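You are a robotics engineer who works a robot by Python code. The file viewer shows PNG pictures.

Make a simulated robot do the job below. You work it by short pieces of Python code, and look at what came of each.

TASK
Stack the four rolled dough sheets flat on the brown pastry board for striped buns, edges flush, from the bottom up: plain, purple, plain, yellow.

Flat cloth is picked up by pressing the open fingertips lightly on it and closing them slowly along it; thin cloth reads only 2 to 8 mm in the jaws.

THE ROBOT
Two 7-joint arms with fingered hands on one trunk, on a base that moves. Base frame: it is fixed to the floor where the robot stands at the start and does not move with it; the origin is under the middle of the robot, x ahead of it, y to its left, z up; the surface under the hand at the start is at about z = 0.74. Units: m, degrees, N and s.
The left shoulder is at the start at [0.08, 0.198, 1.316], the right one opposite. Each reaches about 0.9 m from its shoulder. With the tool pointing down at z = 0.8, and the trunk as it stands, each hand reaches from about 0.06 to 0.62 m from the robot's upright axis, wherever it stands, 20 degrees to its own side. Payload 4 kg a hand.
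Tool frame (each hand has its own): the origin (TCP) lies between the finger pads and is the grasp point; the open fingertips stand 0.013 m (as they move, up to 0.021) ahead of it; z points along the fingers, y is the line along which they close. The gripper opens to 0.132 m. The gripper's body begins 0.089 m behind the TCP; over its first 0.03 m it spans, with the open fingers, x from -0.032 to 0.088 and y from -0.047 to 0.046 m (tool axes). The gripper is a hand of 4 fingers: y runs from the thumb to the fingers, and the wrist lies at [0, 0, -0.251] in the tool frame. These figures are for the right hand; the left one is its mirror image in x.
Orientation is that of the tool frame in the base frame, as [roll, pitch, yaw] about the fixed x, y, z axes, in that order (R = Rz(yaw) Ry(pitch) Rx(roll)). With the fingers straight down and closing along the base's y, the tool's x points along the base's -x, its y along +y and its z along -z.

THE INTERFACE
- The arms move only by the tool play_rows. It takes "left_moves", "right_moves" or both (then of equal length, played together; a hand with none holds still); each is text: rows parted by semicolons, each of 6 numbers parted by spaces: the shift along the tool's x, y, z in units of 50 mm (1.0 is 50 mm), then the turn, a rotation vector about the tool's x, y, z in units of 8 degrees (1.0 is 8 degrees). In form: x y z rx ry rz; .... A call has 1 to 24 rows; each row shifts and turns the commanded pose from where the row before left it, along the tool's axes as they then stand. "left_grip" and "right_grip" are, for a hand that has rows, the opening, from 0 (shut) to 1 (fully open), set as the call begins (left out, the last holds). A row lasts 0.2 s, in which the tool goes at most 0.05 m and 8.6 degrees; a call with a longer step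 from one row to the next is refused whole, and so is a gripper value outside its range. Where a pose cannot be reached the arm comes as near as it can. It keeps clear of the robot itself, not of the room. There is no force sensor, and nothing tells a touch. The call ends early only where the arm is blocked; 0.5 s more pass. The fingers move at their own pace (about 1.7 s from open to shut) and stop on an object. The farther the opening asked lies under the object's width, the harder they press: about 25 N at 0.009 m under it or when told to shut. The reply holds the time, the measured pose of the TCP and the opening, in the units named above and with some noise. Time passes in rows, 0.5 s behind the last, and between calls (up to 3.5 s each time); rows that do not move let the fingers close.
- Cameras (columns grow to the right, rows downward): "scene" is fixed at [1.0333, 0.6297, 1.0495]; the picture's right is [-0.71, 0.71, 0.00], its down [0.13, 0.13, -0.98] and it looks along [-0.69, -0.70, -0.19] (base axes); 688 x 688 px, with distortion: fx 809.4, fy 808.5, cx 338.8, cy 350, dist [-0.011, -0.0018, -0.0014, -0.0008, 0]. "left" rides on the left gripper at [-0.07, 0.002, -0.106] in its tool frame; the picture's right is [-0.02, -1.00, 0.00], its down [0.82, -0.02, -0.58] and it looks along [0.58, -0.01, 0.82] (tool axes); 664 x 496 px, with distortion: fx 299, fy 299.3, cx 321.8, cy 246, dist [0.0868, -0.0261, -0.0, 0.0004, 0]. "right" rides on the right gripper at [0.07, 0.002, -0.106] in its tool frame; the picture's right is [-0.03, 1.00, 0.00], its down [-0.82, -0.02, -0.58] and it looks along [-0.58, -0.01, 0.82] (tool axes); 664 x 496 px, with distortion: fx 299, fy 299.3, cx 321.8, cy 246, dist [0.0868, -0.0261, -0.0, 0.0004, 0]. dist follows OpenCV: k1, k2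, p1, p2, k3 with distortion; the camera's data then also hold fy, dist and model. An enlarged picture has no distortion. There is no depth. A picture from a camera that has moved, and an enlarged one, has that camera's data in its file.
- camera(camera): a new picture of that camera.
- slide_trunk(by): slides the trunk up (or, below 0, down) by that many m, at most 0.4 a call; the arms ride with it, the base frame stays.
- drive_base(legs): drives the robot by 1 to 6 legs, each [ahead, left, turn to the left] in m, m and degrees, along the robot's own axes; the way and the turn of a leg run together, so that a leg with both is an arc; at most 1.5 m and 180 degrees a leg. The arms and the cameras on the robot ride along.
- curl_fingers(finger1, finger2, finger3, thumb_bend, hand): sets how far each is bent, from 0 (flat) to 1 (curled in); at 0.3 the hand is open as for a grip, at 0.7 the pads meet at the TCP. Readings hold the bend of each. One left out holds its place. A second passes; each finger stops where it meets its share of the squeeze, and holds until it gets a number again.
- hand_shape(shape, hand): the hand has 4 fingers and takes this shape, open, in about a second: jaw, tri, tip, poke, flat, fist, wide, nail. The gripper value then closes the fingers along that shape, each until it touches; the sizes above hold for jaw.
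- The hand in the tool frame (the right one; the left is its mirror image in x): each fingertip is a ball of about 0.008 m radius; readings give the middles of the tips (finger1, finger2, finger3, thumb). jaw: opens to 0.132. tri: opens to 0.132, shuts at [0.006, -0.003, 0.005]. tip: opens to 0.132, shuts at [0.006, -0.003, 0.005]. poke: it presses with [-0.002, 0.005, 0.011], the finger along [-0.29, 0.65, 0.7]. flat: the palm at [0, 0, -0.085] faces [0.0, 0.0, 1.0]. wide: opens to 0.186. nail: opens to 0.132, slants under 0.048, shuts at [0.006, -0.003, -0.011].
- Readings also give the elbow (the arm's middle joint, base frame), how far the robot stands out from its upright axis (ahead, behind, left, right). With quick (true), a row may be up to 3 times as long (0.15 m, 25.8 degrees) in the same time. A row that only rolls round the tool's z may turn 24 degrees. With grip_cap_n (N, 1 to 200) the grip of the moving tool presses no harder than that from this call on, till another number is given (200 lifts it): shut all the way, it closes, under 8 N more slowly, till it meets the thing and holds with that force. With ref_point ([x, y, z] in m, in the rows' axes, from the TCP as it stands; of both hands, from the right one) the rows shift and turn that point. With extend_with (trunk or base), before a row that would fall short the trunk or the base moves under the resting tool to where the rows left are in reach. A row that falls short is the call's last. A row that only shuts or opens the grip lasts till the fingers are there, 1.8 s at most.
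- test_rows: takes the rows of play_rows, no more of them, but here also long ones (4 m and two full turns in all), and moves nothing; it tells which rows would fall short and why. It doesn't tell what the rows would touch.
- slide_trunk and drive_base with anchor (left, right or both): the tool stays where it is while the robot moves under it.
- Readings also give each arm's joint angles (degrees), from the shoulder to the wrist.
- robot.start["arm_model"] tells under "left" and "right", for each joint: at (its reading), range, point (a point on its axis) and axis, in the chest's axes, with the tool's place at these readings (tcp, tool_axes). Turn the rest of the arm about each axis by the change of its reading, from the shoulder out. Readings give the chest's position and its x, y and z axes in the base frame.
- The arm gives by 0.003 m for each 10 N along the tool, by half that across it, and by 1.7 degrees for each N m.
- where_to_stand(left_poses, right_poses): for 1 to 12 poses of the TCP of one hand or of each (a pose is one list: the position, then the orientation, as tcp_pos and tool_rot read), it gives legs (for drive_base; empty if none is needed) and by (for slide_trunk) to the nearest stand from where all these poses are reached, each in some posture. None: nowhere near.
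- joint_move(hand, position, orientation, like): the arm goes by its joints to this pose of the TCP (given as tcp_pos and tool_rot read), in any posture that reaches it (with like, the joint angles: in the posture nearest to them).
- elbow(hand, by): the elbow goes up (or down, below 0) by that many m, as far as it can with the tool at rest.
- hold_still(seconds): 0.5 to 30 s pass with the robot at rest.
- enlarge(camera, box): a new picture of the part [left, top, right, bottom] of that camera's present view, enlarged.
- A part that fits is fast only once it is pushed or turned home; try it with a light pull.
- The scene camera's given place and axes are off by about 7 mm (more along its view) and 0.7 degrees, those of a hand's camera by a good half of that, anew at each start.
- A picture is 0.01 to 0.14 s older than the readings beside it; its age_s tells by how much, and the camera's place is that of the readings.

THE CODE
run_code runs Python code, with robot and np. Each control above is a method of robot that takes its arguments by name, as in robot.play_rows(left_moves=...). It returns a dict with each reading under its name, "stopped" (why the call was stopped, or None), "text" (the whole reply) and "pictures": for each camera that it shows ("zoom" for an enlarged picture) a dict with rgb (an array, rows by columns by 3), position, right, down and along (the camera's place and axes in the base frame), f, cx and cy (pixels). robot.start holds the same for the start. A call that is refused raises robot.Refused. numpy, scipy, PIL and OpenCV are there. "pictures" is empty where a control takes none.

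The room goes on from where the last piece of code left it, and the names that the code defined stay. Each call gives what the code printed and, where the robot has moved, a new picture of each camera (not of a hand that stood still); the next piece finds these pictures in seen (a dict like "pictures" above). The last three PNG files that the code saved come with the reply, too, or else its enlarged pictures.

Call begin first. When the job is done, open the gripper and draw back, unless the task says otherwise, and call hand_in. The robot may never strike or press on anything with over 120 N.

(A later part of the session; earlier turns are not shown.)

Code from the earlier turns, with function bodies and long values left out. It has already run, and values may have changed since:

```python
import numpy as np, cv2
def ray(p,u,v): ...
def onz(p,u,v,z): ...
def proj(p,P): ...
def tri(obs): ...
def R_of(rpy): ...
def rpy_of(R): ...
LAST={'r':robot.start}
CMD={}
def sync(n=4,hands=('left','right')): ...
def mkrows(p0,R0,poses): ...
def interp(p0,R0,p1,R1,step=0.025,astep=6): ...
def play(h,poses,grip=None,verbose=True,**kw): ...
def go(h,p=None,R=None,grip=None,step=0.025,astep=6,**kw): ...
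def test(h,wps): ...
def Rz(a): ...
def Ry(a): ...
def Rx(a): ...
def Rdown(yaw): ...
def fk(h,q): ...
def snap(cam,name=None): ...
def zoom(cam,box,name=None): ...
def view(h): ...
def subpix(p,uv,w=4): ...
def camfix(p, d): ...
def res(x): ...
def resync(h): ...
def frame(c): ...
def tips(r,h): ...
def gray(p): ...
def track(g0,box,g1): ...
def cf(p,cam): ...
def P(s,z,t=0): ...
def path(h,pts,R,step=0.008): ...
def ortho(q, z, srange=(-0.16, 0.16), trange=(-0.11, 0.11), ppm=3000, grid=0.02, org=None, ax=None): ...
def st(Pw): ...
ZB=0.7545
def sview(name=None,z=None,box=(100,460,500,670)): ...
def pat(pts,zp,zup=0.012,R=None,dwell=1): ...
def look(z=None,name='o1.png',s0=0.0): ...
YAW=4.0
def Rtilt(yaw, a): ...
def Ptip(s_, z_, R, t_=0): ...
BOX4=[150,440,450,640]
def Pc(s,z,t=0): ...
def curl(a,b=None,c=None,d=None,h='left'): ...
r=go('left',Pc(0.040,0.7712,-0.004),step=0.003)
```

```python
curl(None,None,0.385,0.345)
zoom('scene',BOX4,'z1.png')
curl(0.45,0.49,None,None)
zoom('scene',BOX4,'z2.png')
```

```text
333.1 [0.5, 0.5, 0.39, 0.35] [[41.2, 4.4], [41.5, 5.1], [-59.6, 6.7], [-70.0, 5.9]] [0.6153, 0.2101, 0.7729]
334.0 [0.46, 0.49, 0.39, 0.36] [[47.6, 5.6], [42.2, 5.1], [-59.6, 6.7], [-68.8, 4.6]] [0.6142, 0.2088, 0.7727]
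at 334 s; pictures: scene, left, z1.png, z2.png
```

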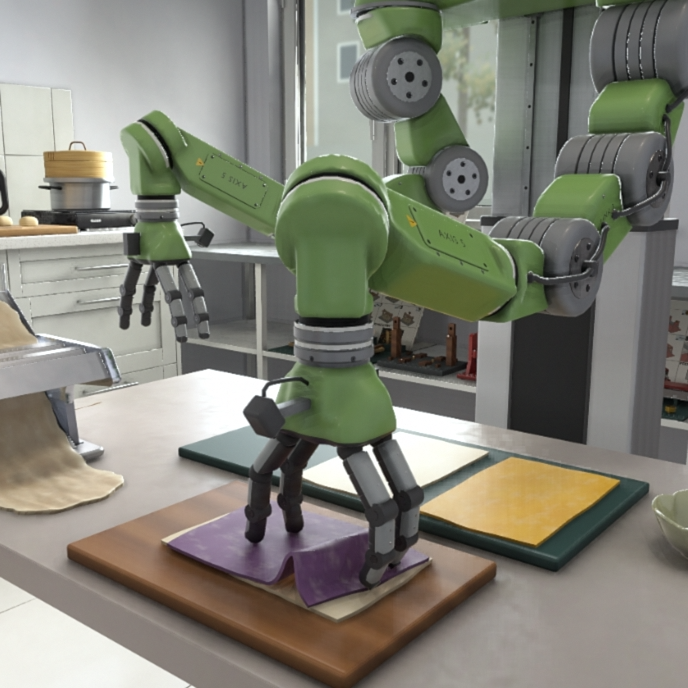

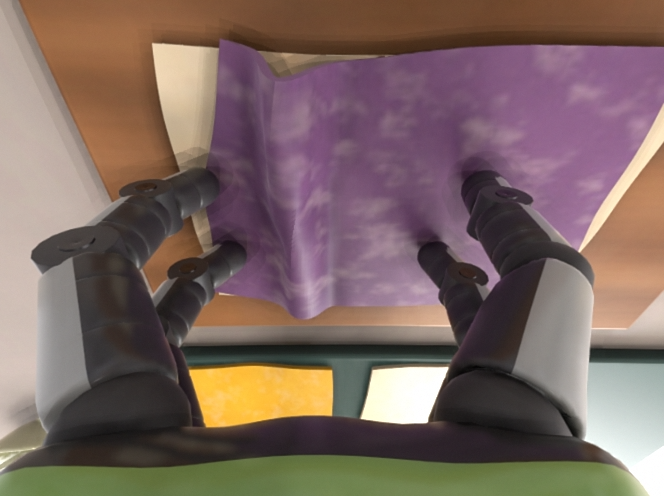

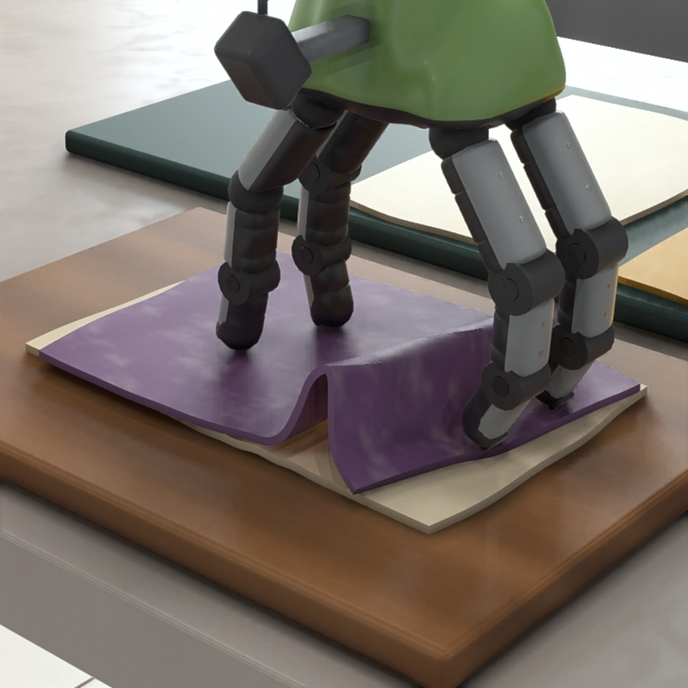

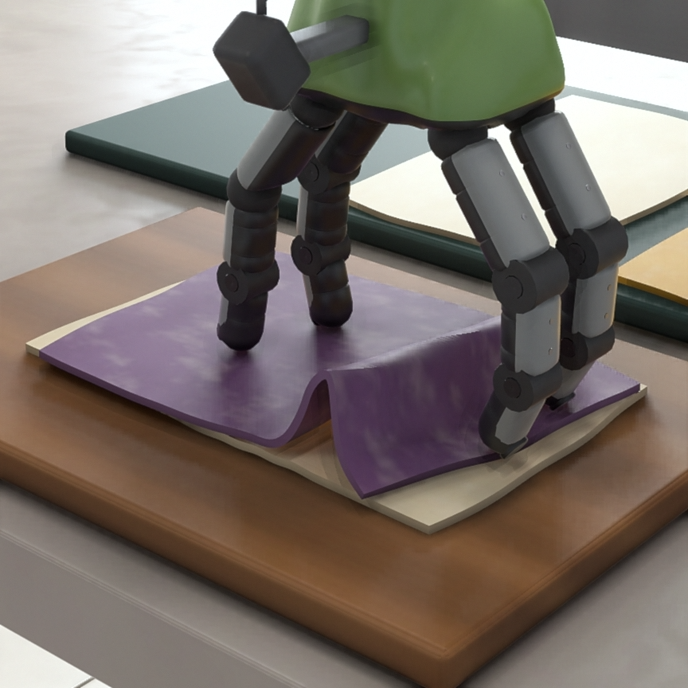

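```python
r=go('left',CMD['left'][0]+[0,0,0.04],step=0.006)
zl=look(z=ZB+0.006)
b=sview('o2.png',z=ZB+0.006,box=(90,460,490,670))
```

```text
left t 335.9 pos [0.6144, 0.2093, 0.8106] err mm [-1.1 -0.2 -0.6] angerr [-0.   0.3 -0.2] w 0.1029 J [1.4, 28.2, 25.6, 57.9, 58.7, -146.1, 153.0]
left t 337.1 pos [0.6253, 0.1699, 0.8632] err mm [-1.9 -0.3 -1.8] angerr [0.4 0.  0.2] w 0.1311 J [-3.0, 29.5, 35.0, 48.7, 60.7, -149.1, 158.3]
at 337 s; pictures: scene, left, o1.png, o2.png
```

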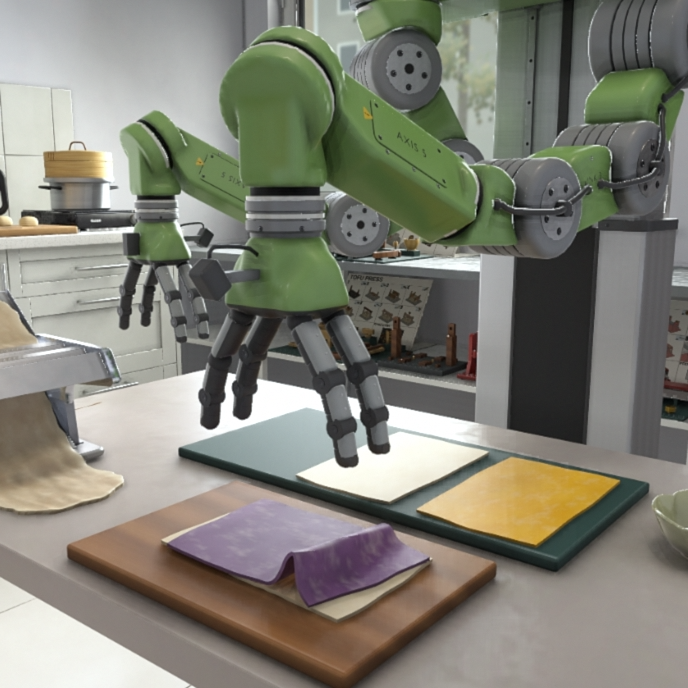

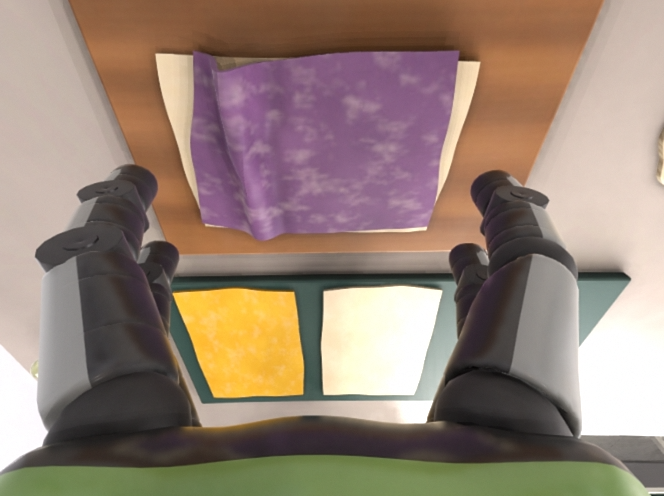

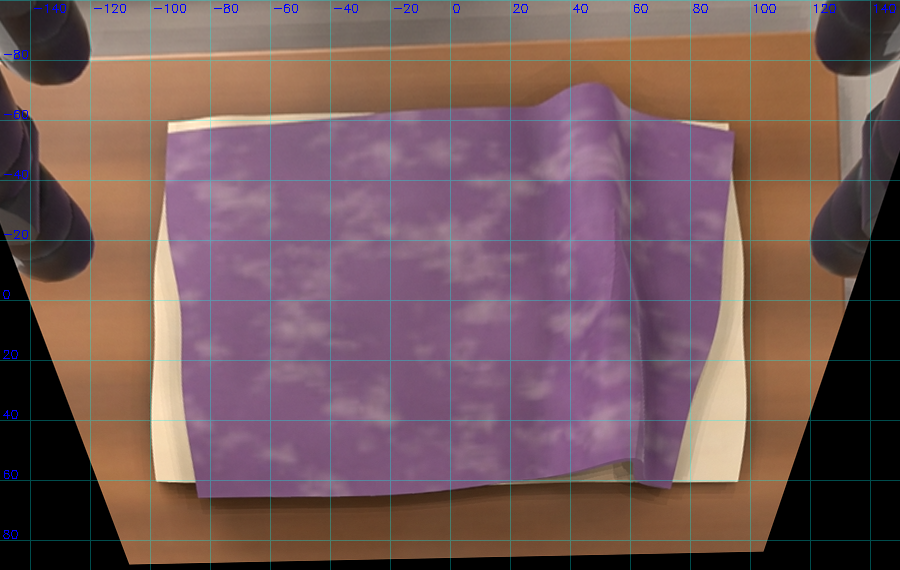

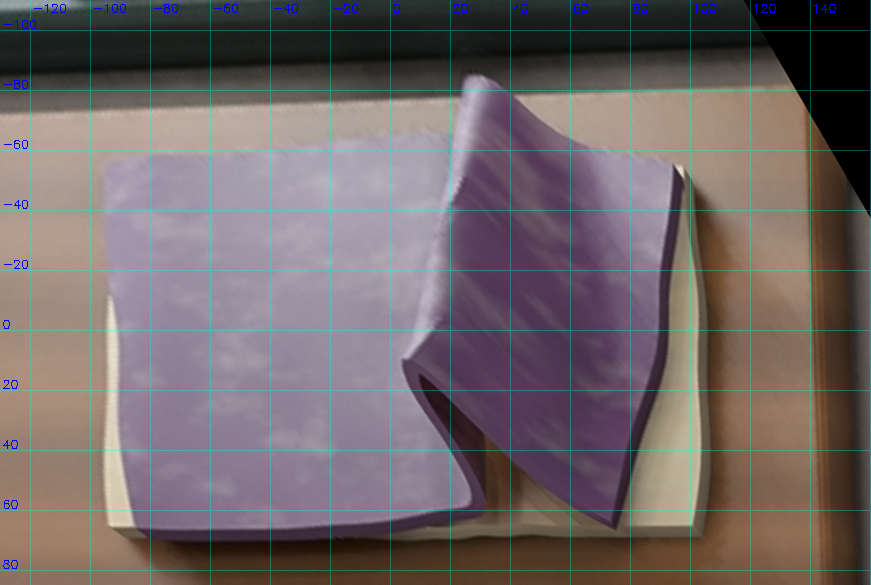

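```python
r=go('left',Pc(0.056,0.815,-0.014),Rdown(YAW-6),grip=0.03,step=0.012,grip_cap_n=1)
r=robot.hold_still(seconds=2.5);print(r['left_grip_width'])
r=go('left',Pc(0.056,0.795,-0.014),step=0.008)
r=go('left',Pc(0.056,0.7735,-0.014),step=0.003);print(r['left_fingertips'])
zoom('scene',BOX4,'z1.png')
r=go('left',Pc(0.056,0.805,-0.014),step=0.008)
zoom('scene',BOX4,'z2.png')
```

```text
left t 338.9 pos [0.6031, 0.2248, 0.8164] err mm [-1.3  0.   1.4] angerr [-0.2  0.   0. ] w 0.0899 J [3.1, 23.3, 31.0, 56.6, 57.0, -143.9, 141.9]
0.006
left t 342.6 pos [0.6041, 0.2261, 0.7962] err mm [-0.3  1.3  1.2] angerr [-0.1  0.1  0.1] w 0.0038 J [3.2, 24.5, 26.7, 58.2, 54.6, -140.8, 139.6]
left t 344.6 pos [0.6027, 0.2249, 0.7741] err mm [-1.7  0.1  0.6] angerr [-0.1  0.   0.1] w 0.0036 J [3.1, 24.4, 23.8, 58.6, 51.0, -135.8, 136.1]
[[-0.0182, 0.0098, 0.0048], [0.0178, 0.0103, 0.005], [0.018, -0.0087, 0.0049], [-0.019, -0.0101, 0.0047]]
left t 345.9 pos [0.602, 0.2252, 0.806] err mm [-2.4  0.4  1. ] angerr [-0.1  0.   0.1] w 0.0035 J [3.1, 23.9, 29.3, 58.2, 57.8, -145.0, 142.9]
at 346 s; pictures: scene, left, z1.png, z2.png
```

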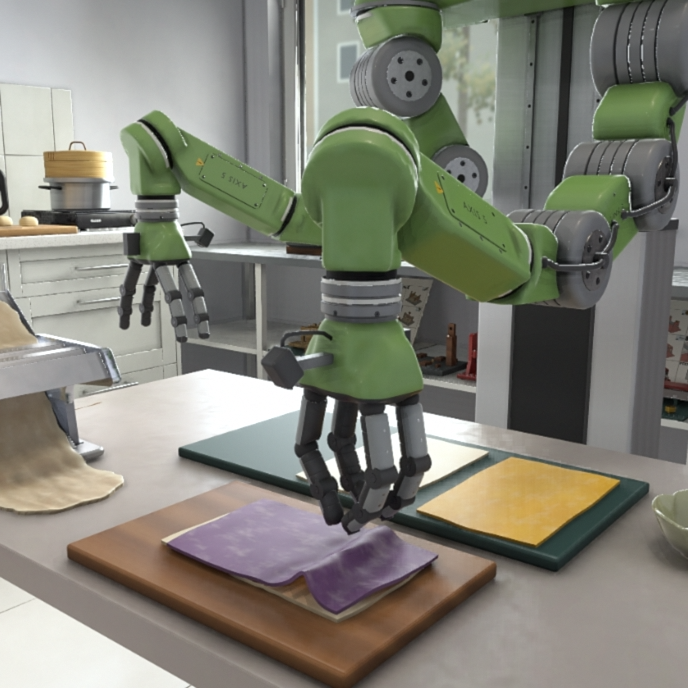

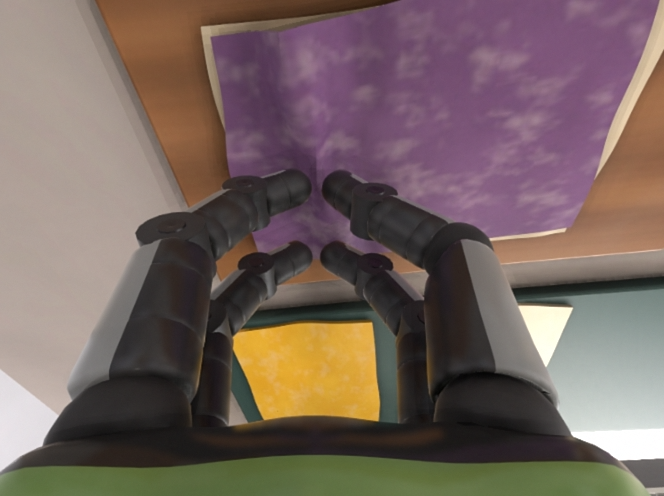

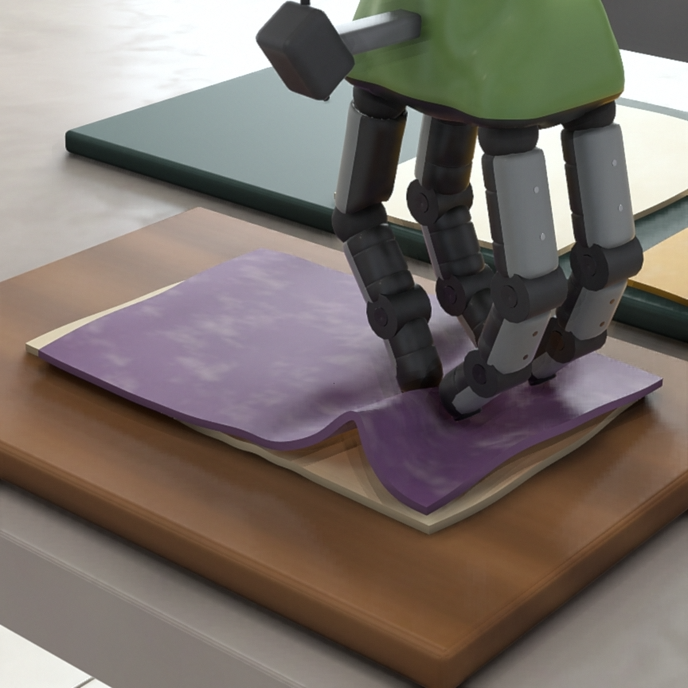

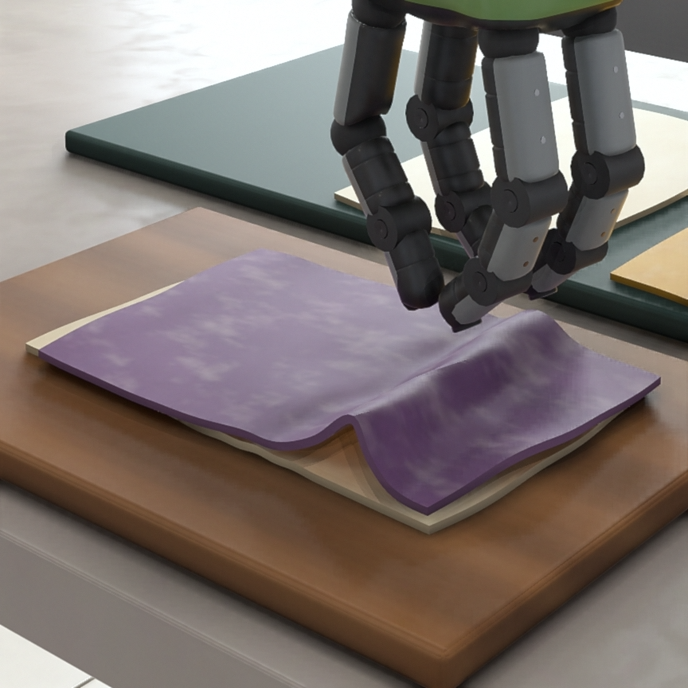

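```python
pat([(0.066,0.016),(0.069,0.036)],0.7725,zup=0.022,R=Rdown(YAW-6))
pat([(0.052,-0.038)],0.7725,zup=0.022,R=Rdown(YAW-6))
zl=look(z=ZB+0.006)
b=sview('o2.png',z=ZB+0.006,box=(90,460,490,670))
zoom('scene',BOX4,'z1.png')
```

```text
left t 350.6 pos [0.6515, 0.2412, 0.7963] err mm [-1.8 -0.   1.8] angerr [-0.1  0.   0.1] w 0.0036 J [4.5, 39.2, 17.5, 47.9, 48.2, -131.7, 131.9]
left t 353.5 pos [0.5792, 0.2189, 0.7963] err mm [-1.5 -0.2  1.8] angerr [-0.1  0.  -0. ] w 0.0036 J [2.5, 16.3, 35.5, 60.7, 59.7, -147.4, 145.3]
left t 355.0 pos [0.6258, 0.1693, 0.8656] err mm [-1.4 -0.9  0.6] angerr [-0.1  0.3  0. ] w 0.1194 J [-2.8, 27.2, 41.9, 41.6, 57.2, -144.1, 154.0]
at 355 s; pictures: scene, left, o1.png, o2.png, z1.png
```

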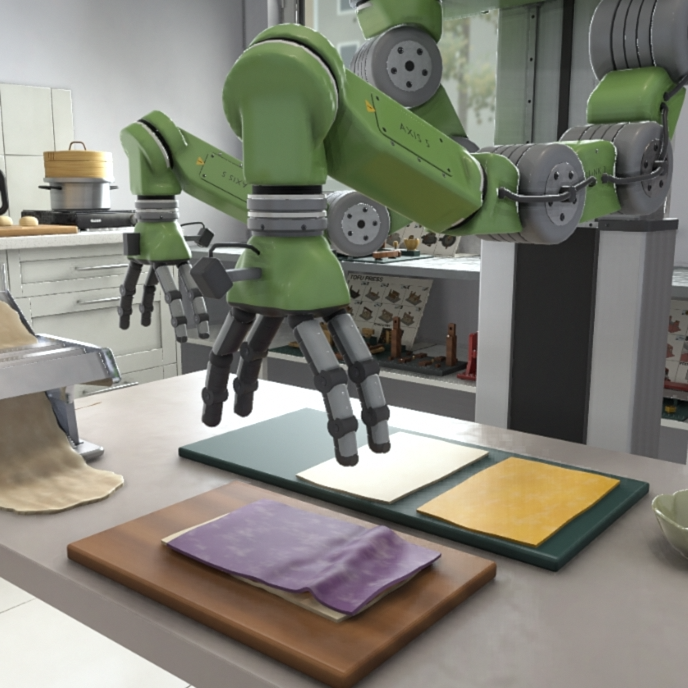

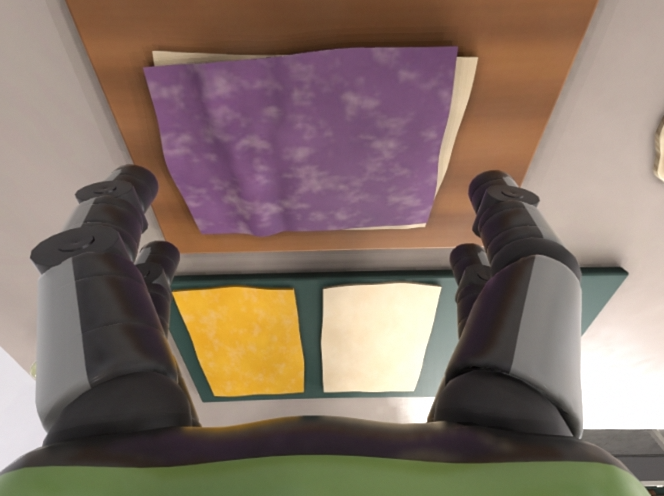

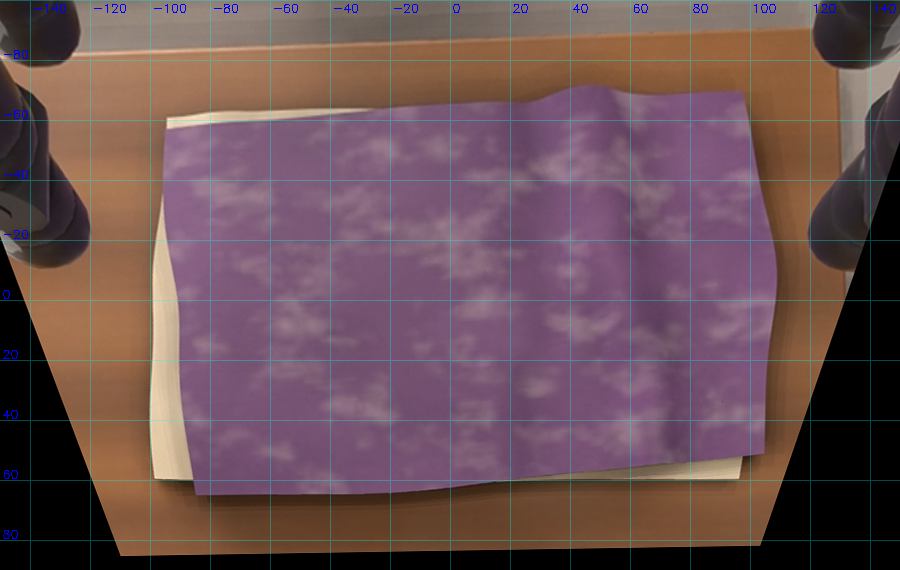

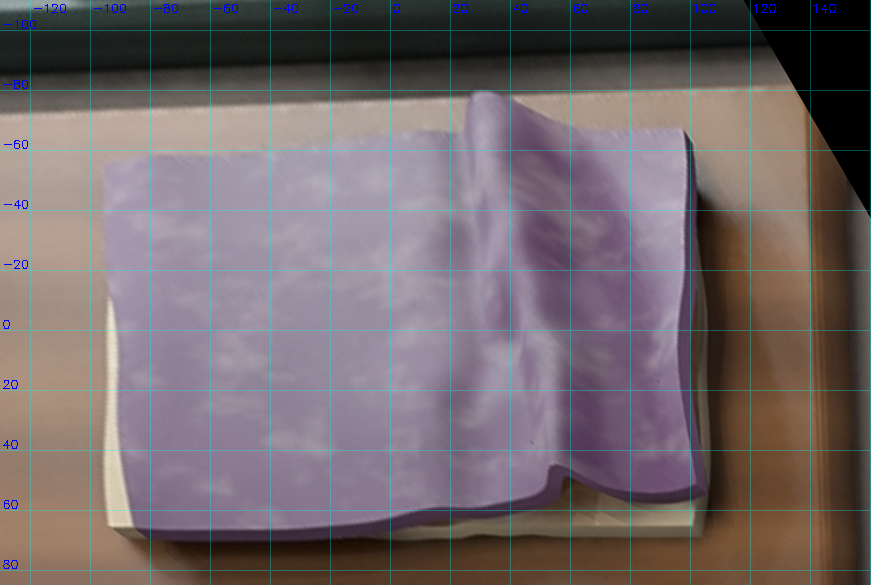

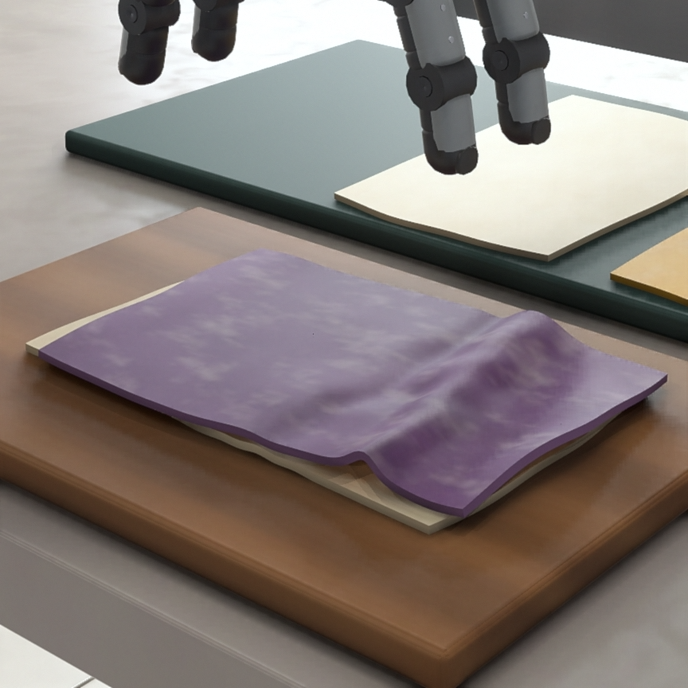

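```python
def slide(s0,t0,ds,dt,dyaw,zp,yaw0=None,bend=0.33,lift=True):
    yaw0=YAW-dyaw if yaw0 is None else yaw0
    go('left',Pc(s0,zp+0.03,t0),Rdown(yaw0),step=0.015,grip_cap_n=30,verbose=False)
    if bend is not None:
        b0=LAST['r']['left_bend']
        if max(abs(x-bend) for x in b0)>0.015:
            curl(bend,bend,bend,bend); robot.hold_still(seconds=0.8)
    go('left',Pc(s0,zp+0.008,t0),step=0.008,verbose=False)
    r=go('left',Pc(s0,zp,t0),step=0.003);print(r['left_fingertips'])
    r=go('left',Pc(s0+ds,zp,t0+dt),Rdown(yaw0+dyaw),step=0.0015,astep=0.6);print(r['left_fingertips'])
    if lift:
        go('left',CMD['left'][0]+[0,0,0.008],step=0.003,verbose=False)
        go('left',CMD['left'][0]+[0,0,0.02],step=0.01,verbose=False)
slide(0.007,-0.002,-0.0075,0.002,-4.2,0.7712)
zl=look(z=ZB+0.006)
b=sview('o2.png',z=ZB+0.006,box=(90,460,490,670))
```

```text
357.5 [0.33, 0.33, 0.33, 0.33] [[69.1, 4.5], [69.4, 5.4], [-69.5, 5.1], [-69.2, 5.4]] [0.6182, 0.1769, 0.8035]
left t 360.2 pos [0.6177, 0.1768, 0.7741] err mm [-2.   0.1  2.9] angerr [-0.1  0.2  0.1] w 0.1228 J [-2.1, 25.4, 30.2, 46.3, 45.7, -127.6, 145.8]
[[-0.0186, 0.0691, 0.0045], [0.0178, 0.0694, 0.0054], [0.0184, -0.0695, 0.0051], [-0.0178, -0.0692, 0.0054]]
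left t 362.2 pos [0.6215, 0.1705, 0.7728] err mm [-0.8  1.1  1.6] angerr [0.2 0.2 0.2] w 0.1233 J [-2.9, 26.5, 29.2, 45.8, 45.0, -126.9, 142.1]
[[-0.0179, 0.0691, 0.0046], [0.0178, 0.0698, 0.0044], [0.0182, -0.0683, 0.0052], [-0.0187, -0.068, 0.0047]]
left t 365.7 pos [0.6247, 0.1713, 0.8636] err mm [-2.5  1.1 -1.4] angerr [ 0.2  0.3 -0.1] w 0.1305 J [-2.8, 26.6, 43.8, 39.8, 56.0, -142.9, 152.9]
at 366 s; pictures: scene, o1.png, o2.png
```

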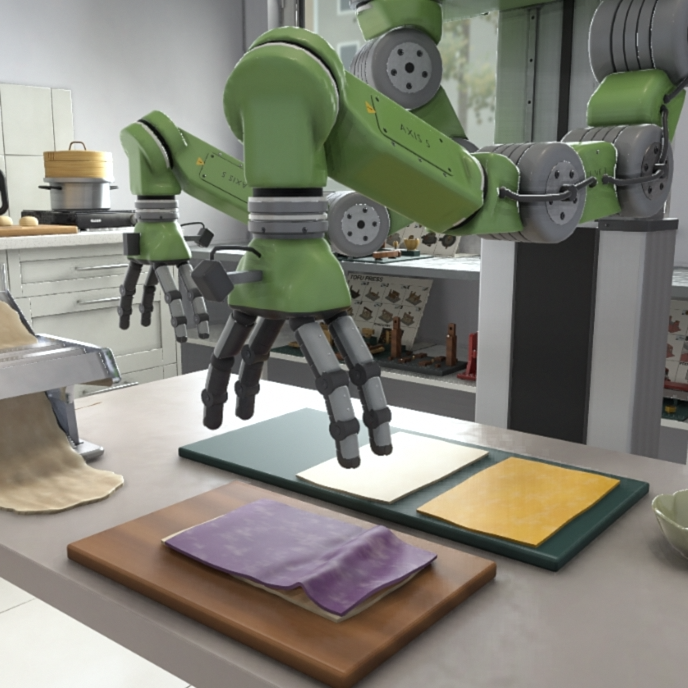

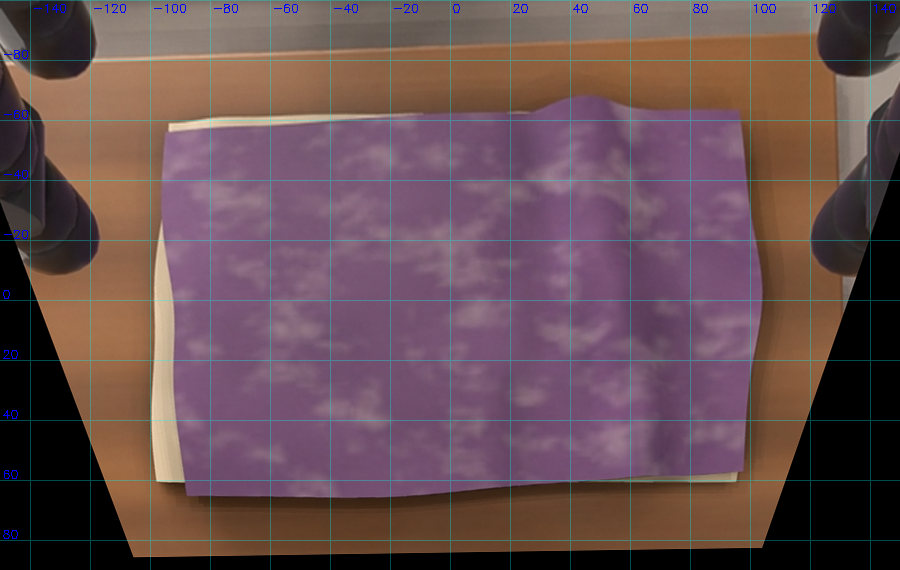

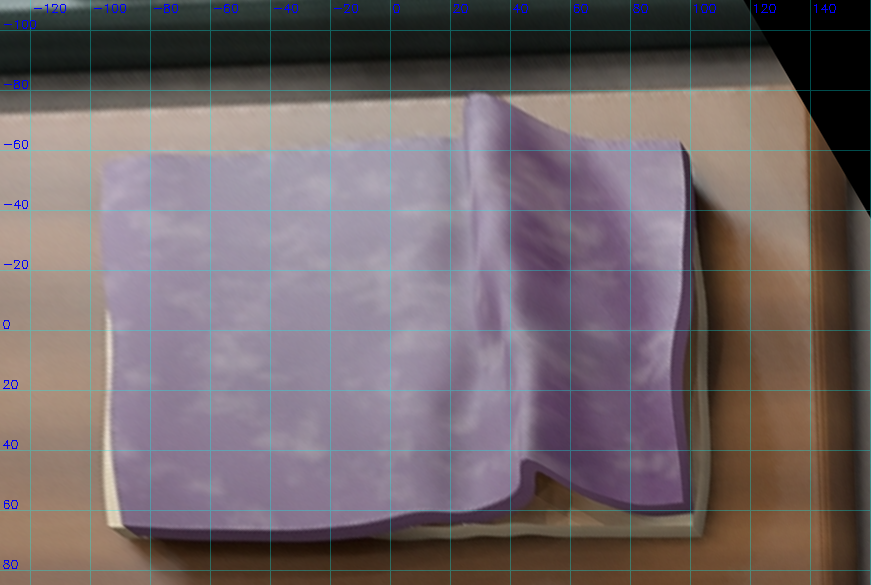

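```python
def setb(b,h='left'):
    for i in range(4):
        r=robot.curl_fingers(hand=h,finger1=b[0],finger2=b[1],finger3=b[2],thumb_bend=b[3]);LAST['r']=r
        if max(abs(x-y) for x,y in zip(r[h+'_bend'],b))<0.02: break
    print(r[h+'_bend'],np.round(np.array(r[h+'_fingertips'])[:,1:]*1000,1).tolist())
    return r
def drag2(row,s0,t0,ds,dt,dyaw,zp,yaw0=None,bend=0.40,stay=False):
    # row=+1: fingers on the +e side touch; row=-1: those on the -e side
    yaw0=YAW-dyaw/2 if yaw0 is None else yaw0
    y=0.008+0.165*(0.7-bend)
    def pose(s_,t_,z_,yw):
        R=Rdown(yw); return Pc(s_,z_,t_)-row*y*R[:,1],R
    go('left',*pose(s0,t0,zp+0.035,yaw0),step=0.02,grip_cap_n=30,verbose=False)
    setb([bend,bend,0.14,0.14] if row>0 else [0.14,0.14,bend,bend])
    go('left',*pose(s0,t0,zp+0.008,yaw0),step=0.008,verbose=False)
    r=go('left',*pose(s0,t0,zp,yaw0),step=0.003);print(r['left_fingertips'])
    r=go('left',*pose(s0+ds,t0+dt,zp,yaw0+dyaw),step=0.0015,astep=0.6);print(r['left_fingertips'])
    if not stay:
        go('left',CMD['left'][0]+[0,0,0.008],step=0.003,verbose=False)
        go('left',CMD['left'][0]+[0,0,0.025],step=0.01,verbose=False)
drag2(+1,-0.066,0.004,-0.0065,-0.0035,-3.2,0.7715)
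zl=look(z=ZB+0.006)
b=sview('o2.png',z=ZB+0.006,box=(90,460,490,670))
```

```text
[0.4, 0.4, 0.14, 0.23] [[58.3, 6.3], [58.2, 4.7], [-89.9, -2.7], [-90.5, -2.7]]
left t 373.5 pos [0.6345, 0.0473, 0.7734] err mm [-1.9  0.2  1.9] angerr [ 0.2  0.1 -0. ] w 0.1338 J [-15.2, 37.3, 23.9, 34.6, 39.6, -118.0, 150.6]
[[-0.0187, 0.0584, 0.0047], [0.0183, 0.0582, 0.0047], [0.0179, -0.0899, -0.0027], [-0.0179, -0.0905, -0.0027]]
left t 375.2 pos [0.6277, 0.0411, 0.7733] err mm [-2.5  1.   1.8] angerr [0.4 0.  0.2] w 0.1351 J [-16.1, 35.1, 25.7, 36.0, 40.2, -119.5, 149.3]
[[-0.0177, 0.0588, 0.0041], [0.0173, 0.0586, 0.0048], [0.0179, -0.0899, -0.0027], [-0.0179, -0.0905, -0.0027]]
left t 379.5 pos [0.6268, 0.169, 0.8644] err mm [-0.4 -1.2 -0.6] angerr [-0.1 -0.  -0.3] w 0.1322 J [-2.9, 26.0, 47.3, 36.0, 54.3, -140.5, 150.9]
at 379 s; pictures: scene, o1.png, o2.png
```

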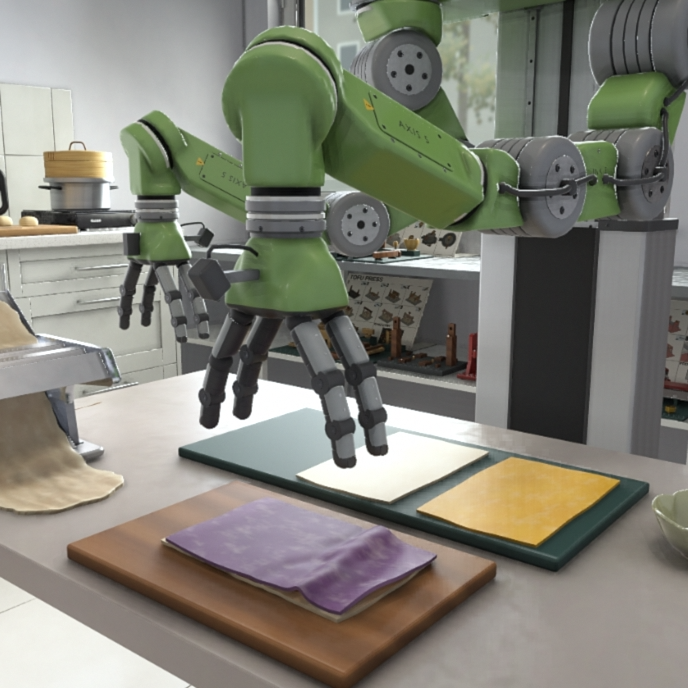

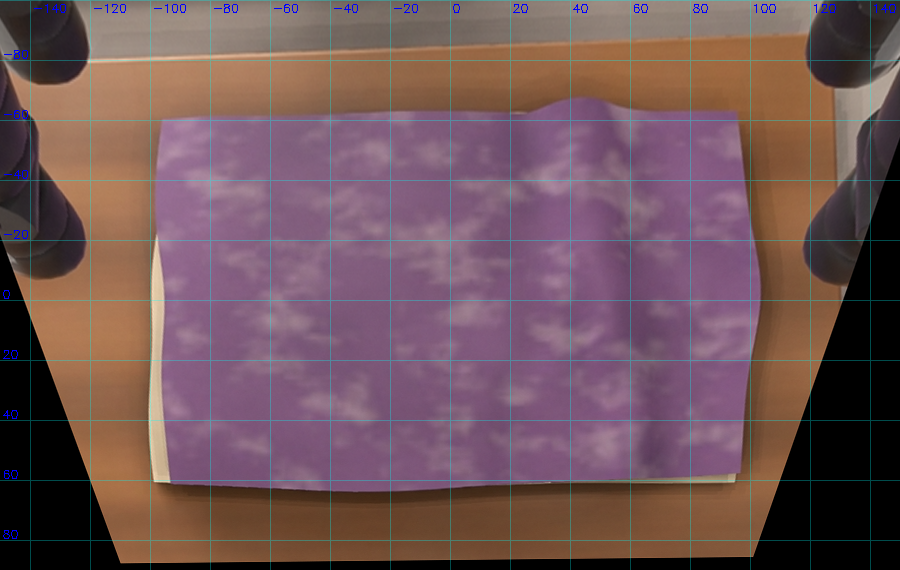

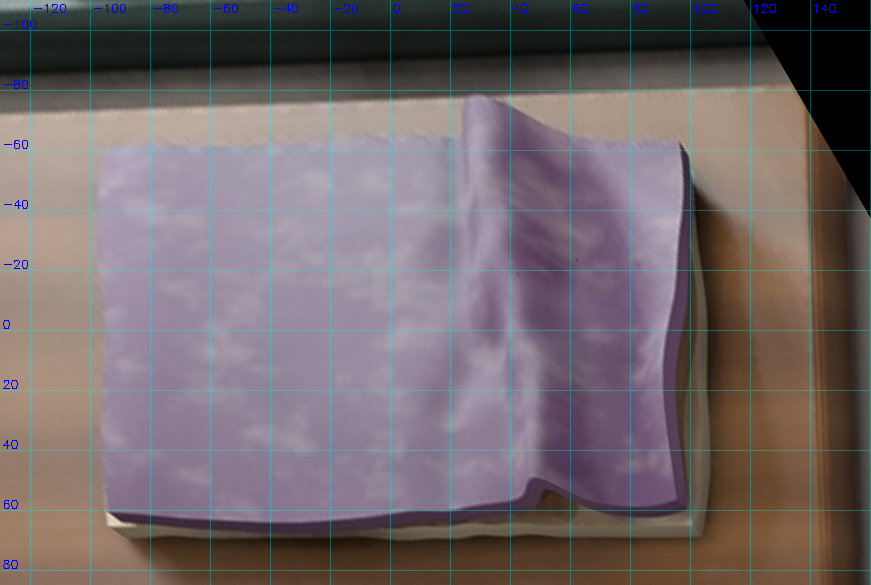

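```python
def closeb(b=0.685):
    setb([b]*4)
go('left',Pc(0.05,0.81,-0.04),Rdown(YAW-8),step=0.02,verbose=False)
closeb(0.69)
pat([(0.046,-0.042),(0.050,-0.026),(0.044,-0.010),(0.056,-0.008),(0.060,0.012),(0.064,0.028),(0.066,0.040),(0.056,0.040)],0.7718,zup=0.014,R=Rdown(YAW-8))
pat([(0.088,0.018),(0.090,0.0),(0.088,-0.02)],0.7718,zup=0.012,R=Rdown(YAW))
zl=look(z=ZB+0.006)
b=sview('o2.png',z=ZB+0.006,box=(90,460,490,670))
zoom('scene',BOX4,'z1.png')
```

```text
[0.69, 0.69, 0.69, 0.69] [[9.4, 5.7], [9.5, 4.8], [-10.4, 5.8], [-9.4, 4.6]]
left t 399.6 pos [0.6561, 0.2302, 0.7863] err mm [-2.1  1.7  0.5] angerr [ 0.2  0.1 -0. ] w 0.0036 J [3.2, 36.7, 27.7, 34.3, 42.0, -122.3, 124.9]
left t 406.2 pos [0.5927, 0.2576, 0.7837] err mm [-3.4  1.3 -0.1] angerr [ 0.3  0.2 -0.3] w 0.0036 J [6.6, 16.4, 44.6, 44.6, 49.3, -133.8, 136.5]
left t 408.1 pos [0.6241, 0.1729, 0.8619] err mm [-3.1  2.7 -3.1] angerr [ 0.3  0.3 -0.3] w 0.1317 J [-2.7, 25.0, 52.7, 31.9, 54.7, -141.4, 151.4]
at 408 s; pictures: scene, left, o1.png, o2.png, z1.png
```

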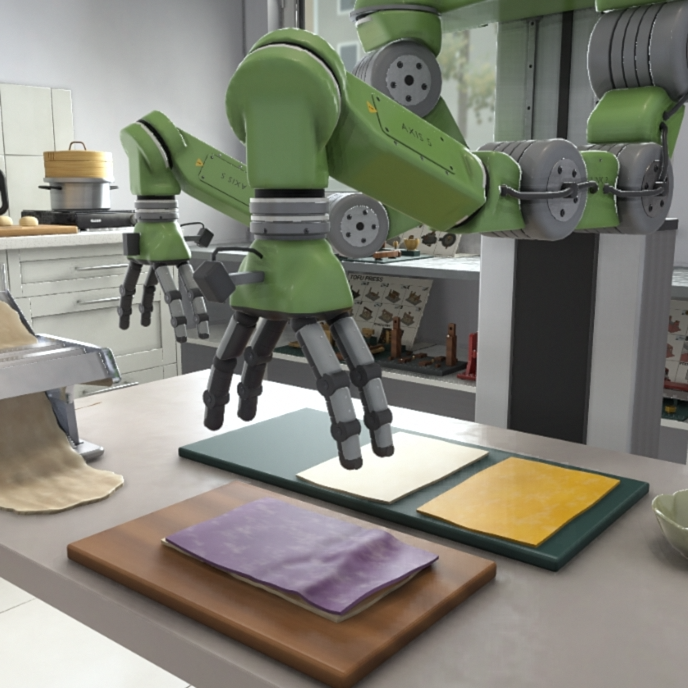

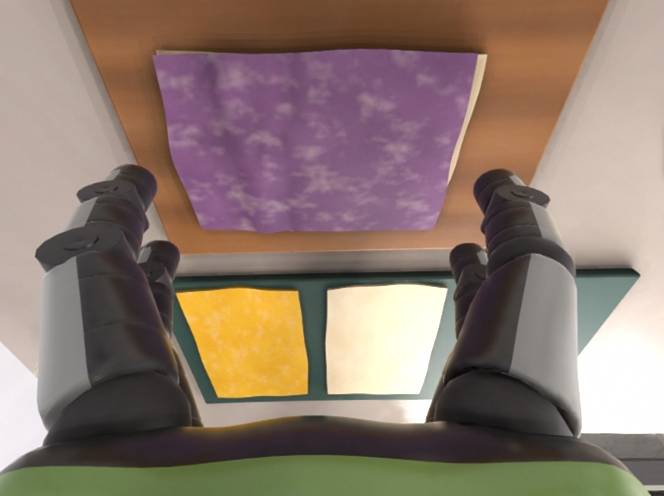

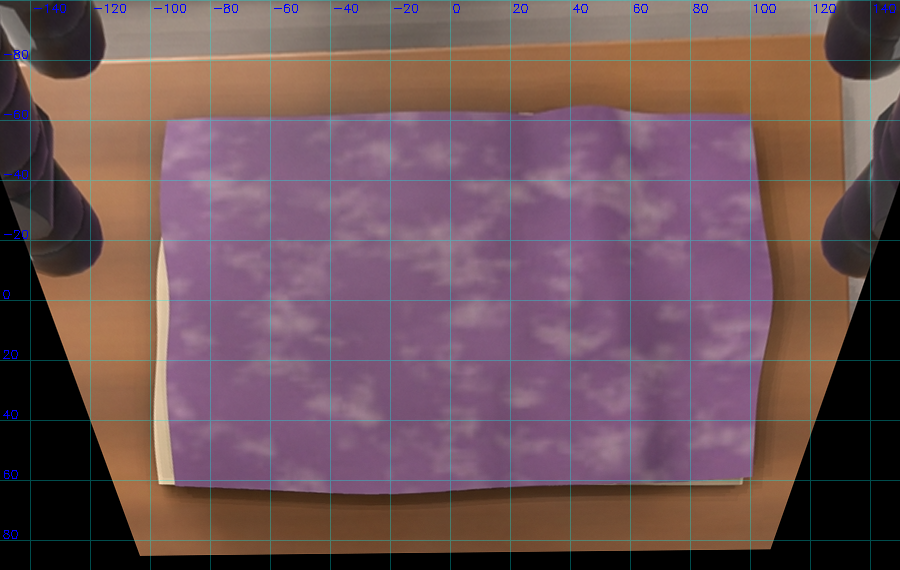

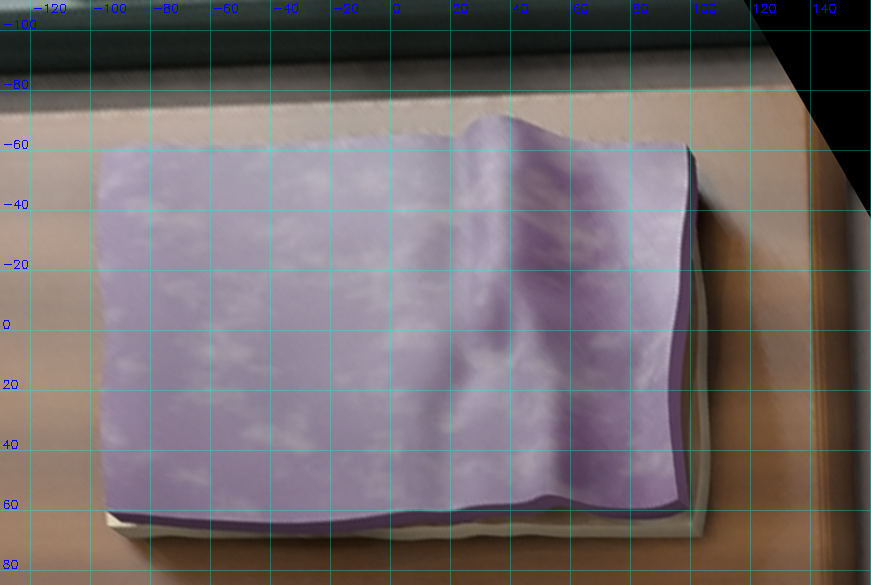

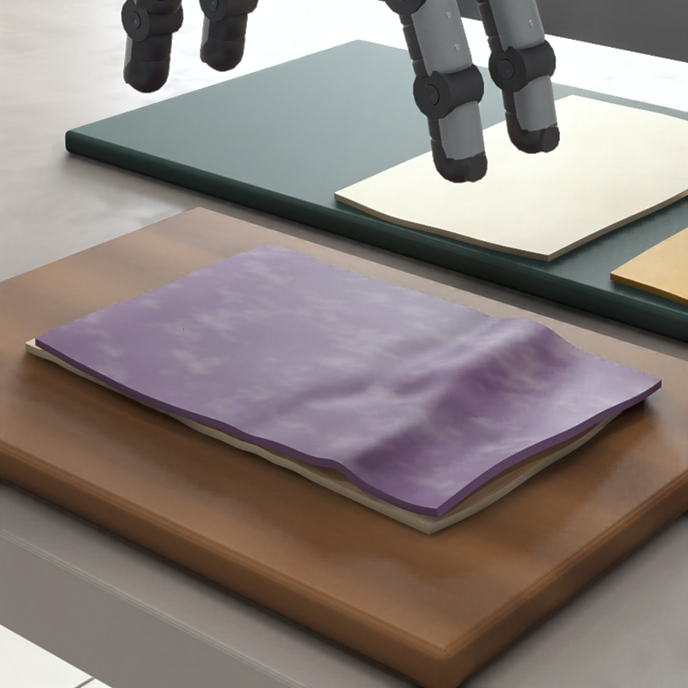

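```python
drag2(+1,-0.040,0.004,-0.0042,0.0006,-1.3,0.7715)
zl=look(z=ZB+0.006)
b=sview('o2.png',z=ZB+0.006,box=(90,460,490,670))
zb=cf(zoom('left',[310,270,470,410],'z1.png'),'left')
```

```text
[0.4, 0.4, 0.14, 0.25] [[58.2, 4.4], [57.4, 5.5], [-92.0, -2.7], [-89.6, -4.9]]
left t 415.7 pos [0.6312, 0.0749, 0.7735] err mm [-2.5  2.   2. ] angerr [0.2 0.2 0. ] w 0.1332 J [-12.7, 31.7, 35.3, 29.8, 40.6, -119.6, 148.1]
[[-0.018, 0.0582, 0.0044], [0.0183, 0.0574, 0.0055], [0.018, -0.092, -0.0027], [-0.0191, -0.0896, -0.0049]]
left t 416.7 pos [0.6304, 0.0703, 0.7725] err mm [-2.9  1.6  1. ] angerr [ 0.3  0.  -0.1] w 0.1345 J [-13.2, 31.3, 35.5, 30.2, 40.4, -119.6, 147.1]
[[-0.0183, 0.0588, 0.0055], [0.0176, 0.0594, 0.005], [0.018, -0.092, -0.0027], [-0.0188, -0.0908, -0.0036]]
left t 420.7 pos [0.6278, 0.1718, 0.8645] err mm [ 0.6  1.6 -0.5] angerr [ 0.2  0.2 -0.2] w 0.1317 J [-2.8, 25.9, 54.5, 27.8, 52.7, -138.6, 149.5]
at 421 s; pictures: scene, left, o1.png, o2.png, z1.png
```

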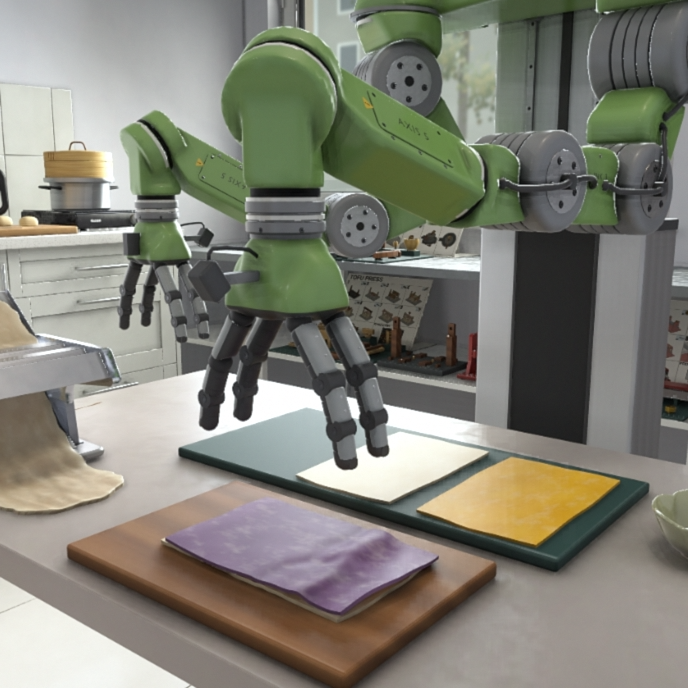

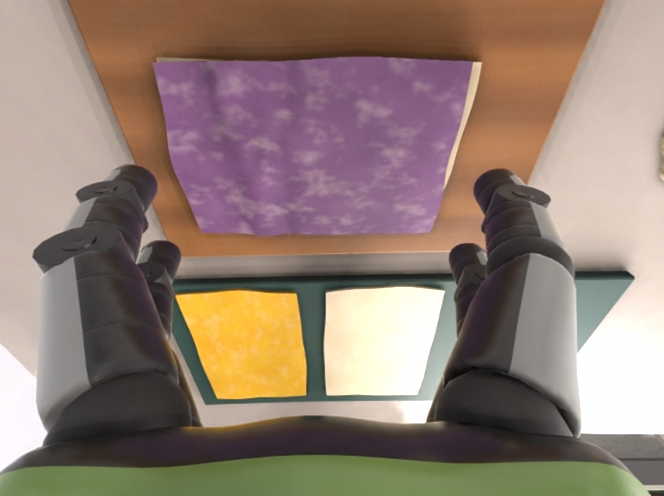

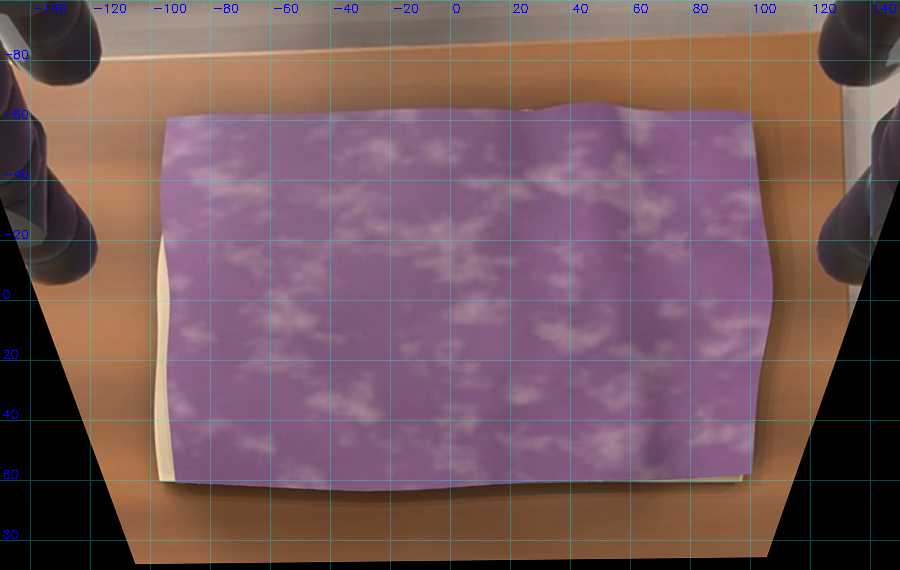

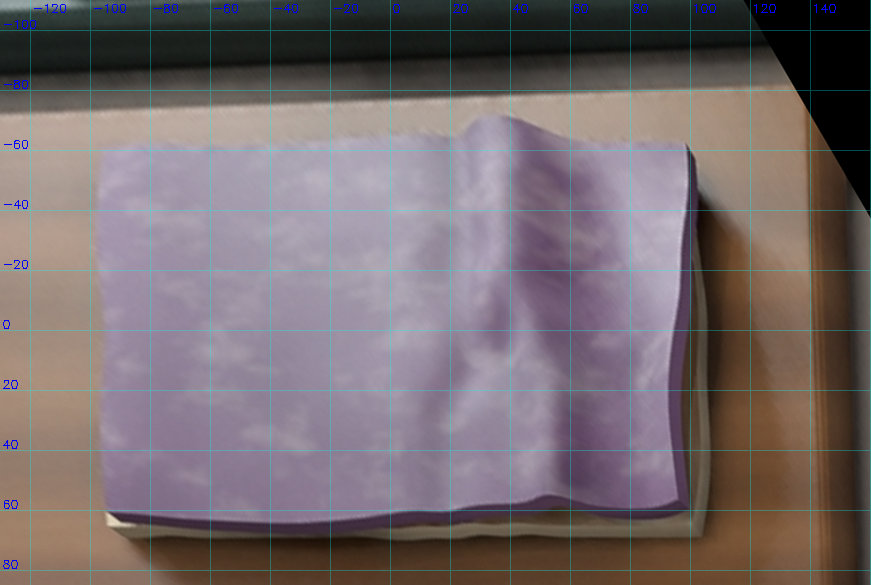

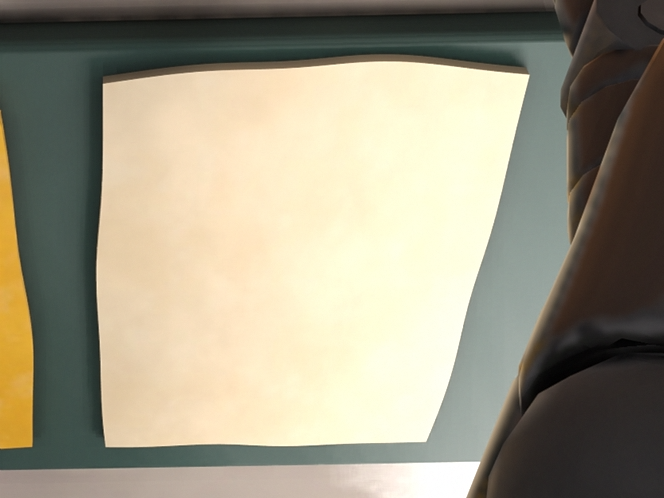

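```python
drag2(+1,-0.050,0.004,-0.0045,0.0006,-1.3,0.7697)
zl=look(z=ZB+0.006)
b=sview('o2.png',z=ZB+0.006,box=(90,460,490,670))
cB={k:onz(zb,*uv,0.7555) for k,uv in dict(FL=(104,83),FR=(529,74),NL=(105,447),NR=(427,441)).items()}
print(cB,frame(cB))
```

```text
[0.4, 0.4, 0.14, 0.25] [[57.0, 4.5], [58.3, 4.9], [-90.8, -2.6], [-89.5, -4.7]]
left t 428.5 pos [0.6322, 0.0646, 0.7718] err mm [-2.2  1.6  2.1] angerr [0.4 0.1 0.1] w 0.1325 J [-13.7, 32.5, 36.4, 27.3, 39.9, -118.8, 148.8]
[[-0.0185, 0.057, 0.0045], [0.0181, 0.0583, 0.0049], [0.0178, -0.0908, -0.0026], [-0.0187, -0.0895, -0.0047]]
left t 429.5 pos [0.6312, 0.0609, 0.7719] err mm [-2.8  2.5  2.2] angerr [0.4 0.  0.3] w 0.1346 J [-14.1, 32.4, 36.3, 27.5, 39.7, -118.6, 147.9]
[[-0.018, 0.059, 0.0041], [0.0175, 0.0601, 0.0045], [0.0178, -0.0908, -0.0026], [-0.0184, -0.0911, -0.0041]]
left t 433.4 pos [0.6252, 0.1706, 0.864] err mm [-2.   0.4 -1. ] angerr [0.2 0.2 0.1] w 0.1321 J [-2.8, 25.4, 57.4, 25.2, 52.6, -138.4, 149.6]
{'FL': array([0.4838, 0.1526, 0.7555]), 'FR': array([0.4966, 0.0345, 0.7555]), 'NL': array([0.2903, 0.1349, 0.7555]), 'NR': array([0.3041, 0.0123, 0.7555])} (array([0.4902, 0.0935, 0.7555]), array([0.2972, 0.0736, 0.7555]), array([0.9947, 0.1027, 0.    ]), np.float64(0.1940621361042871), np.float64(5.896016534021185))
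at 433 s; pictures: scene, o1.png, o2.png
```

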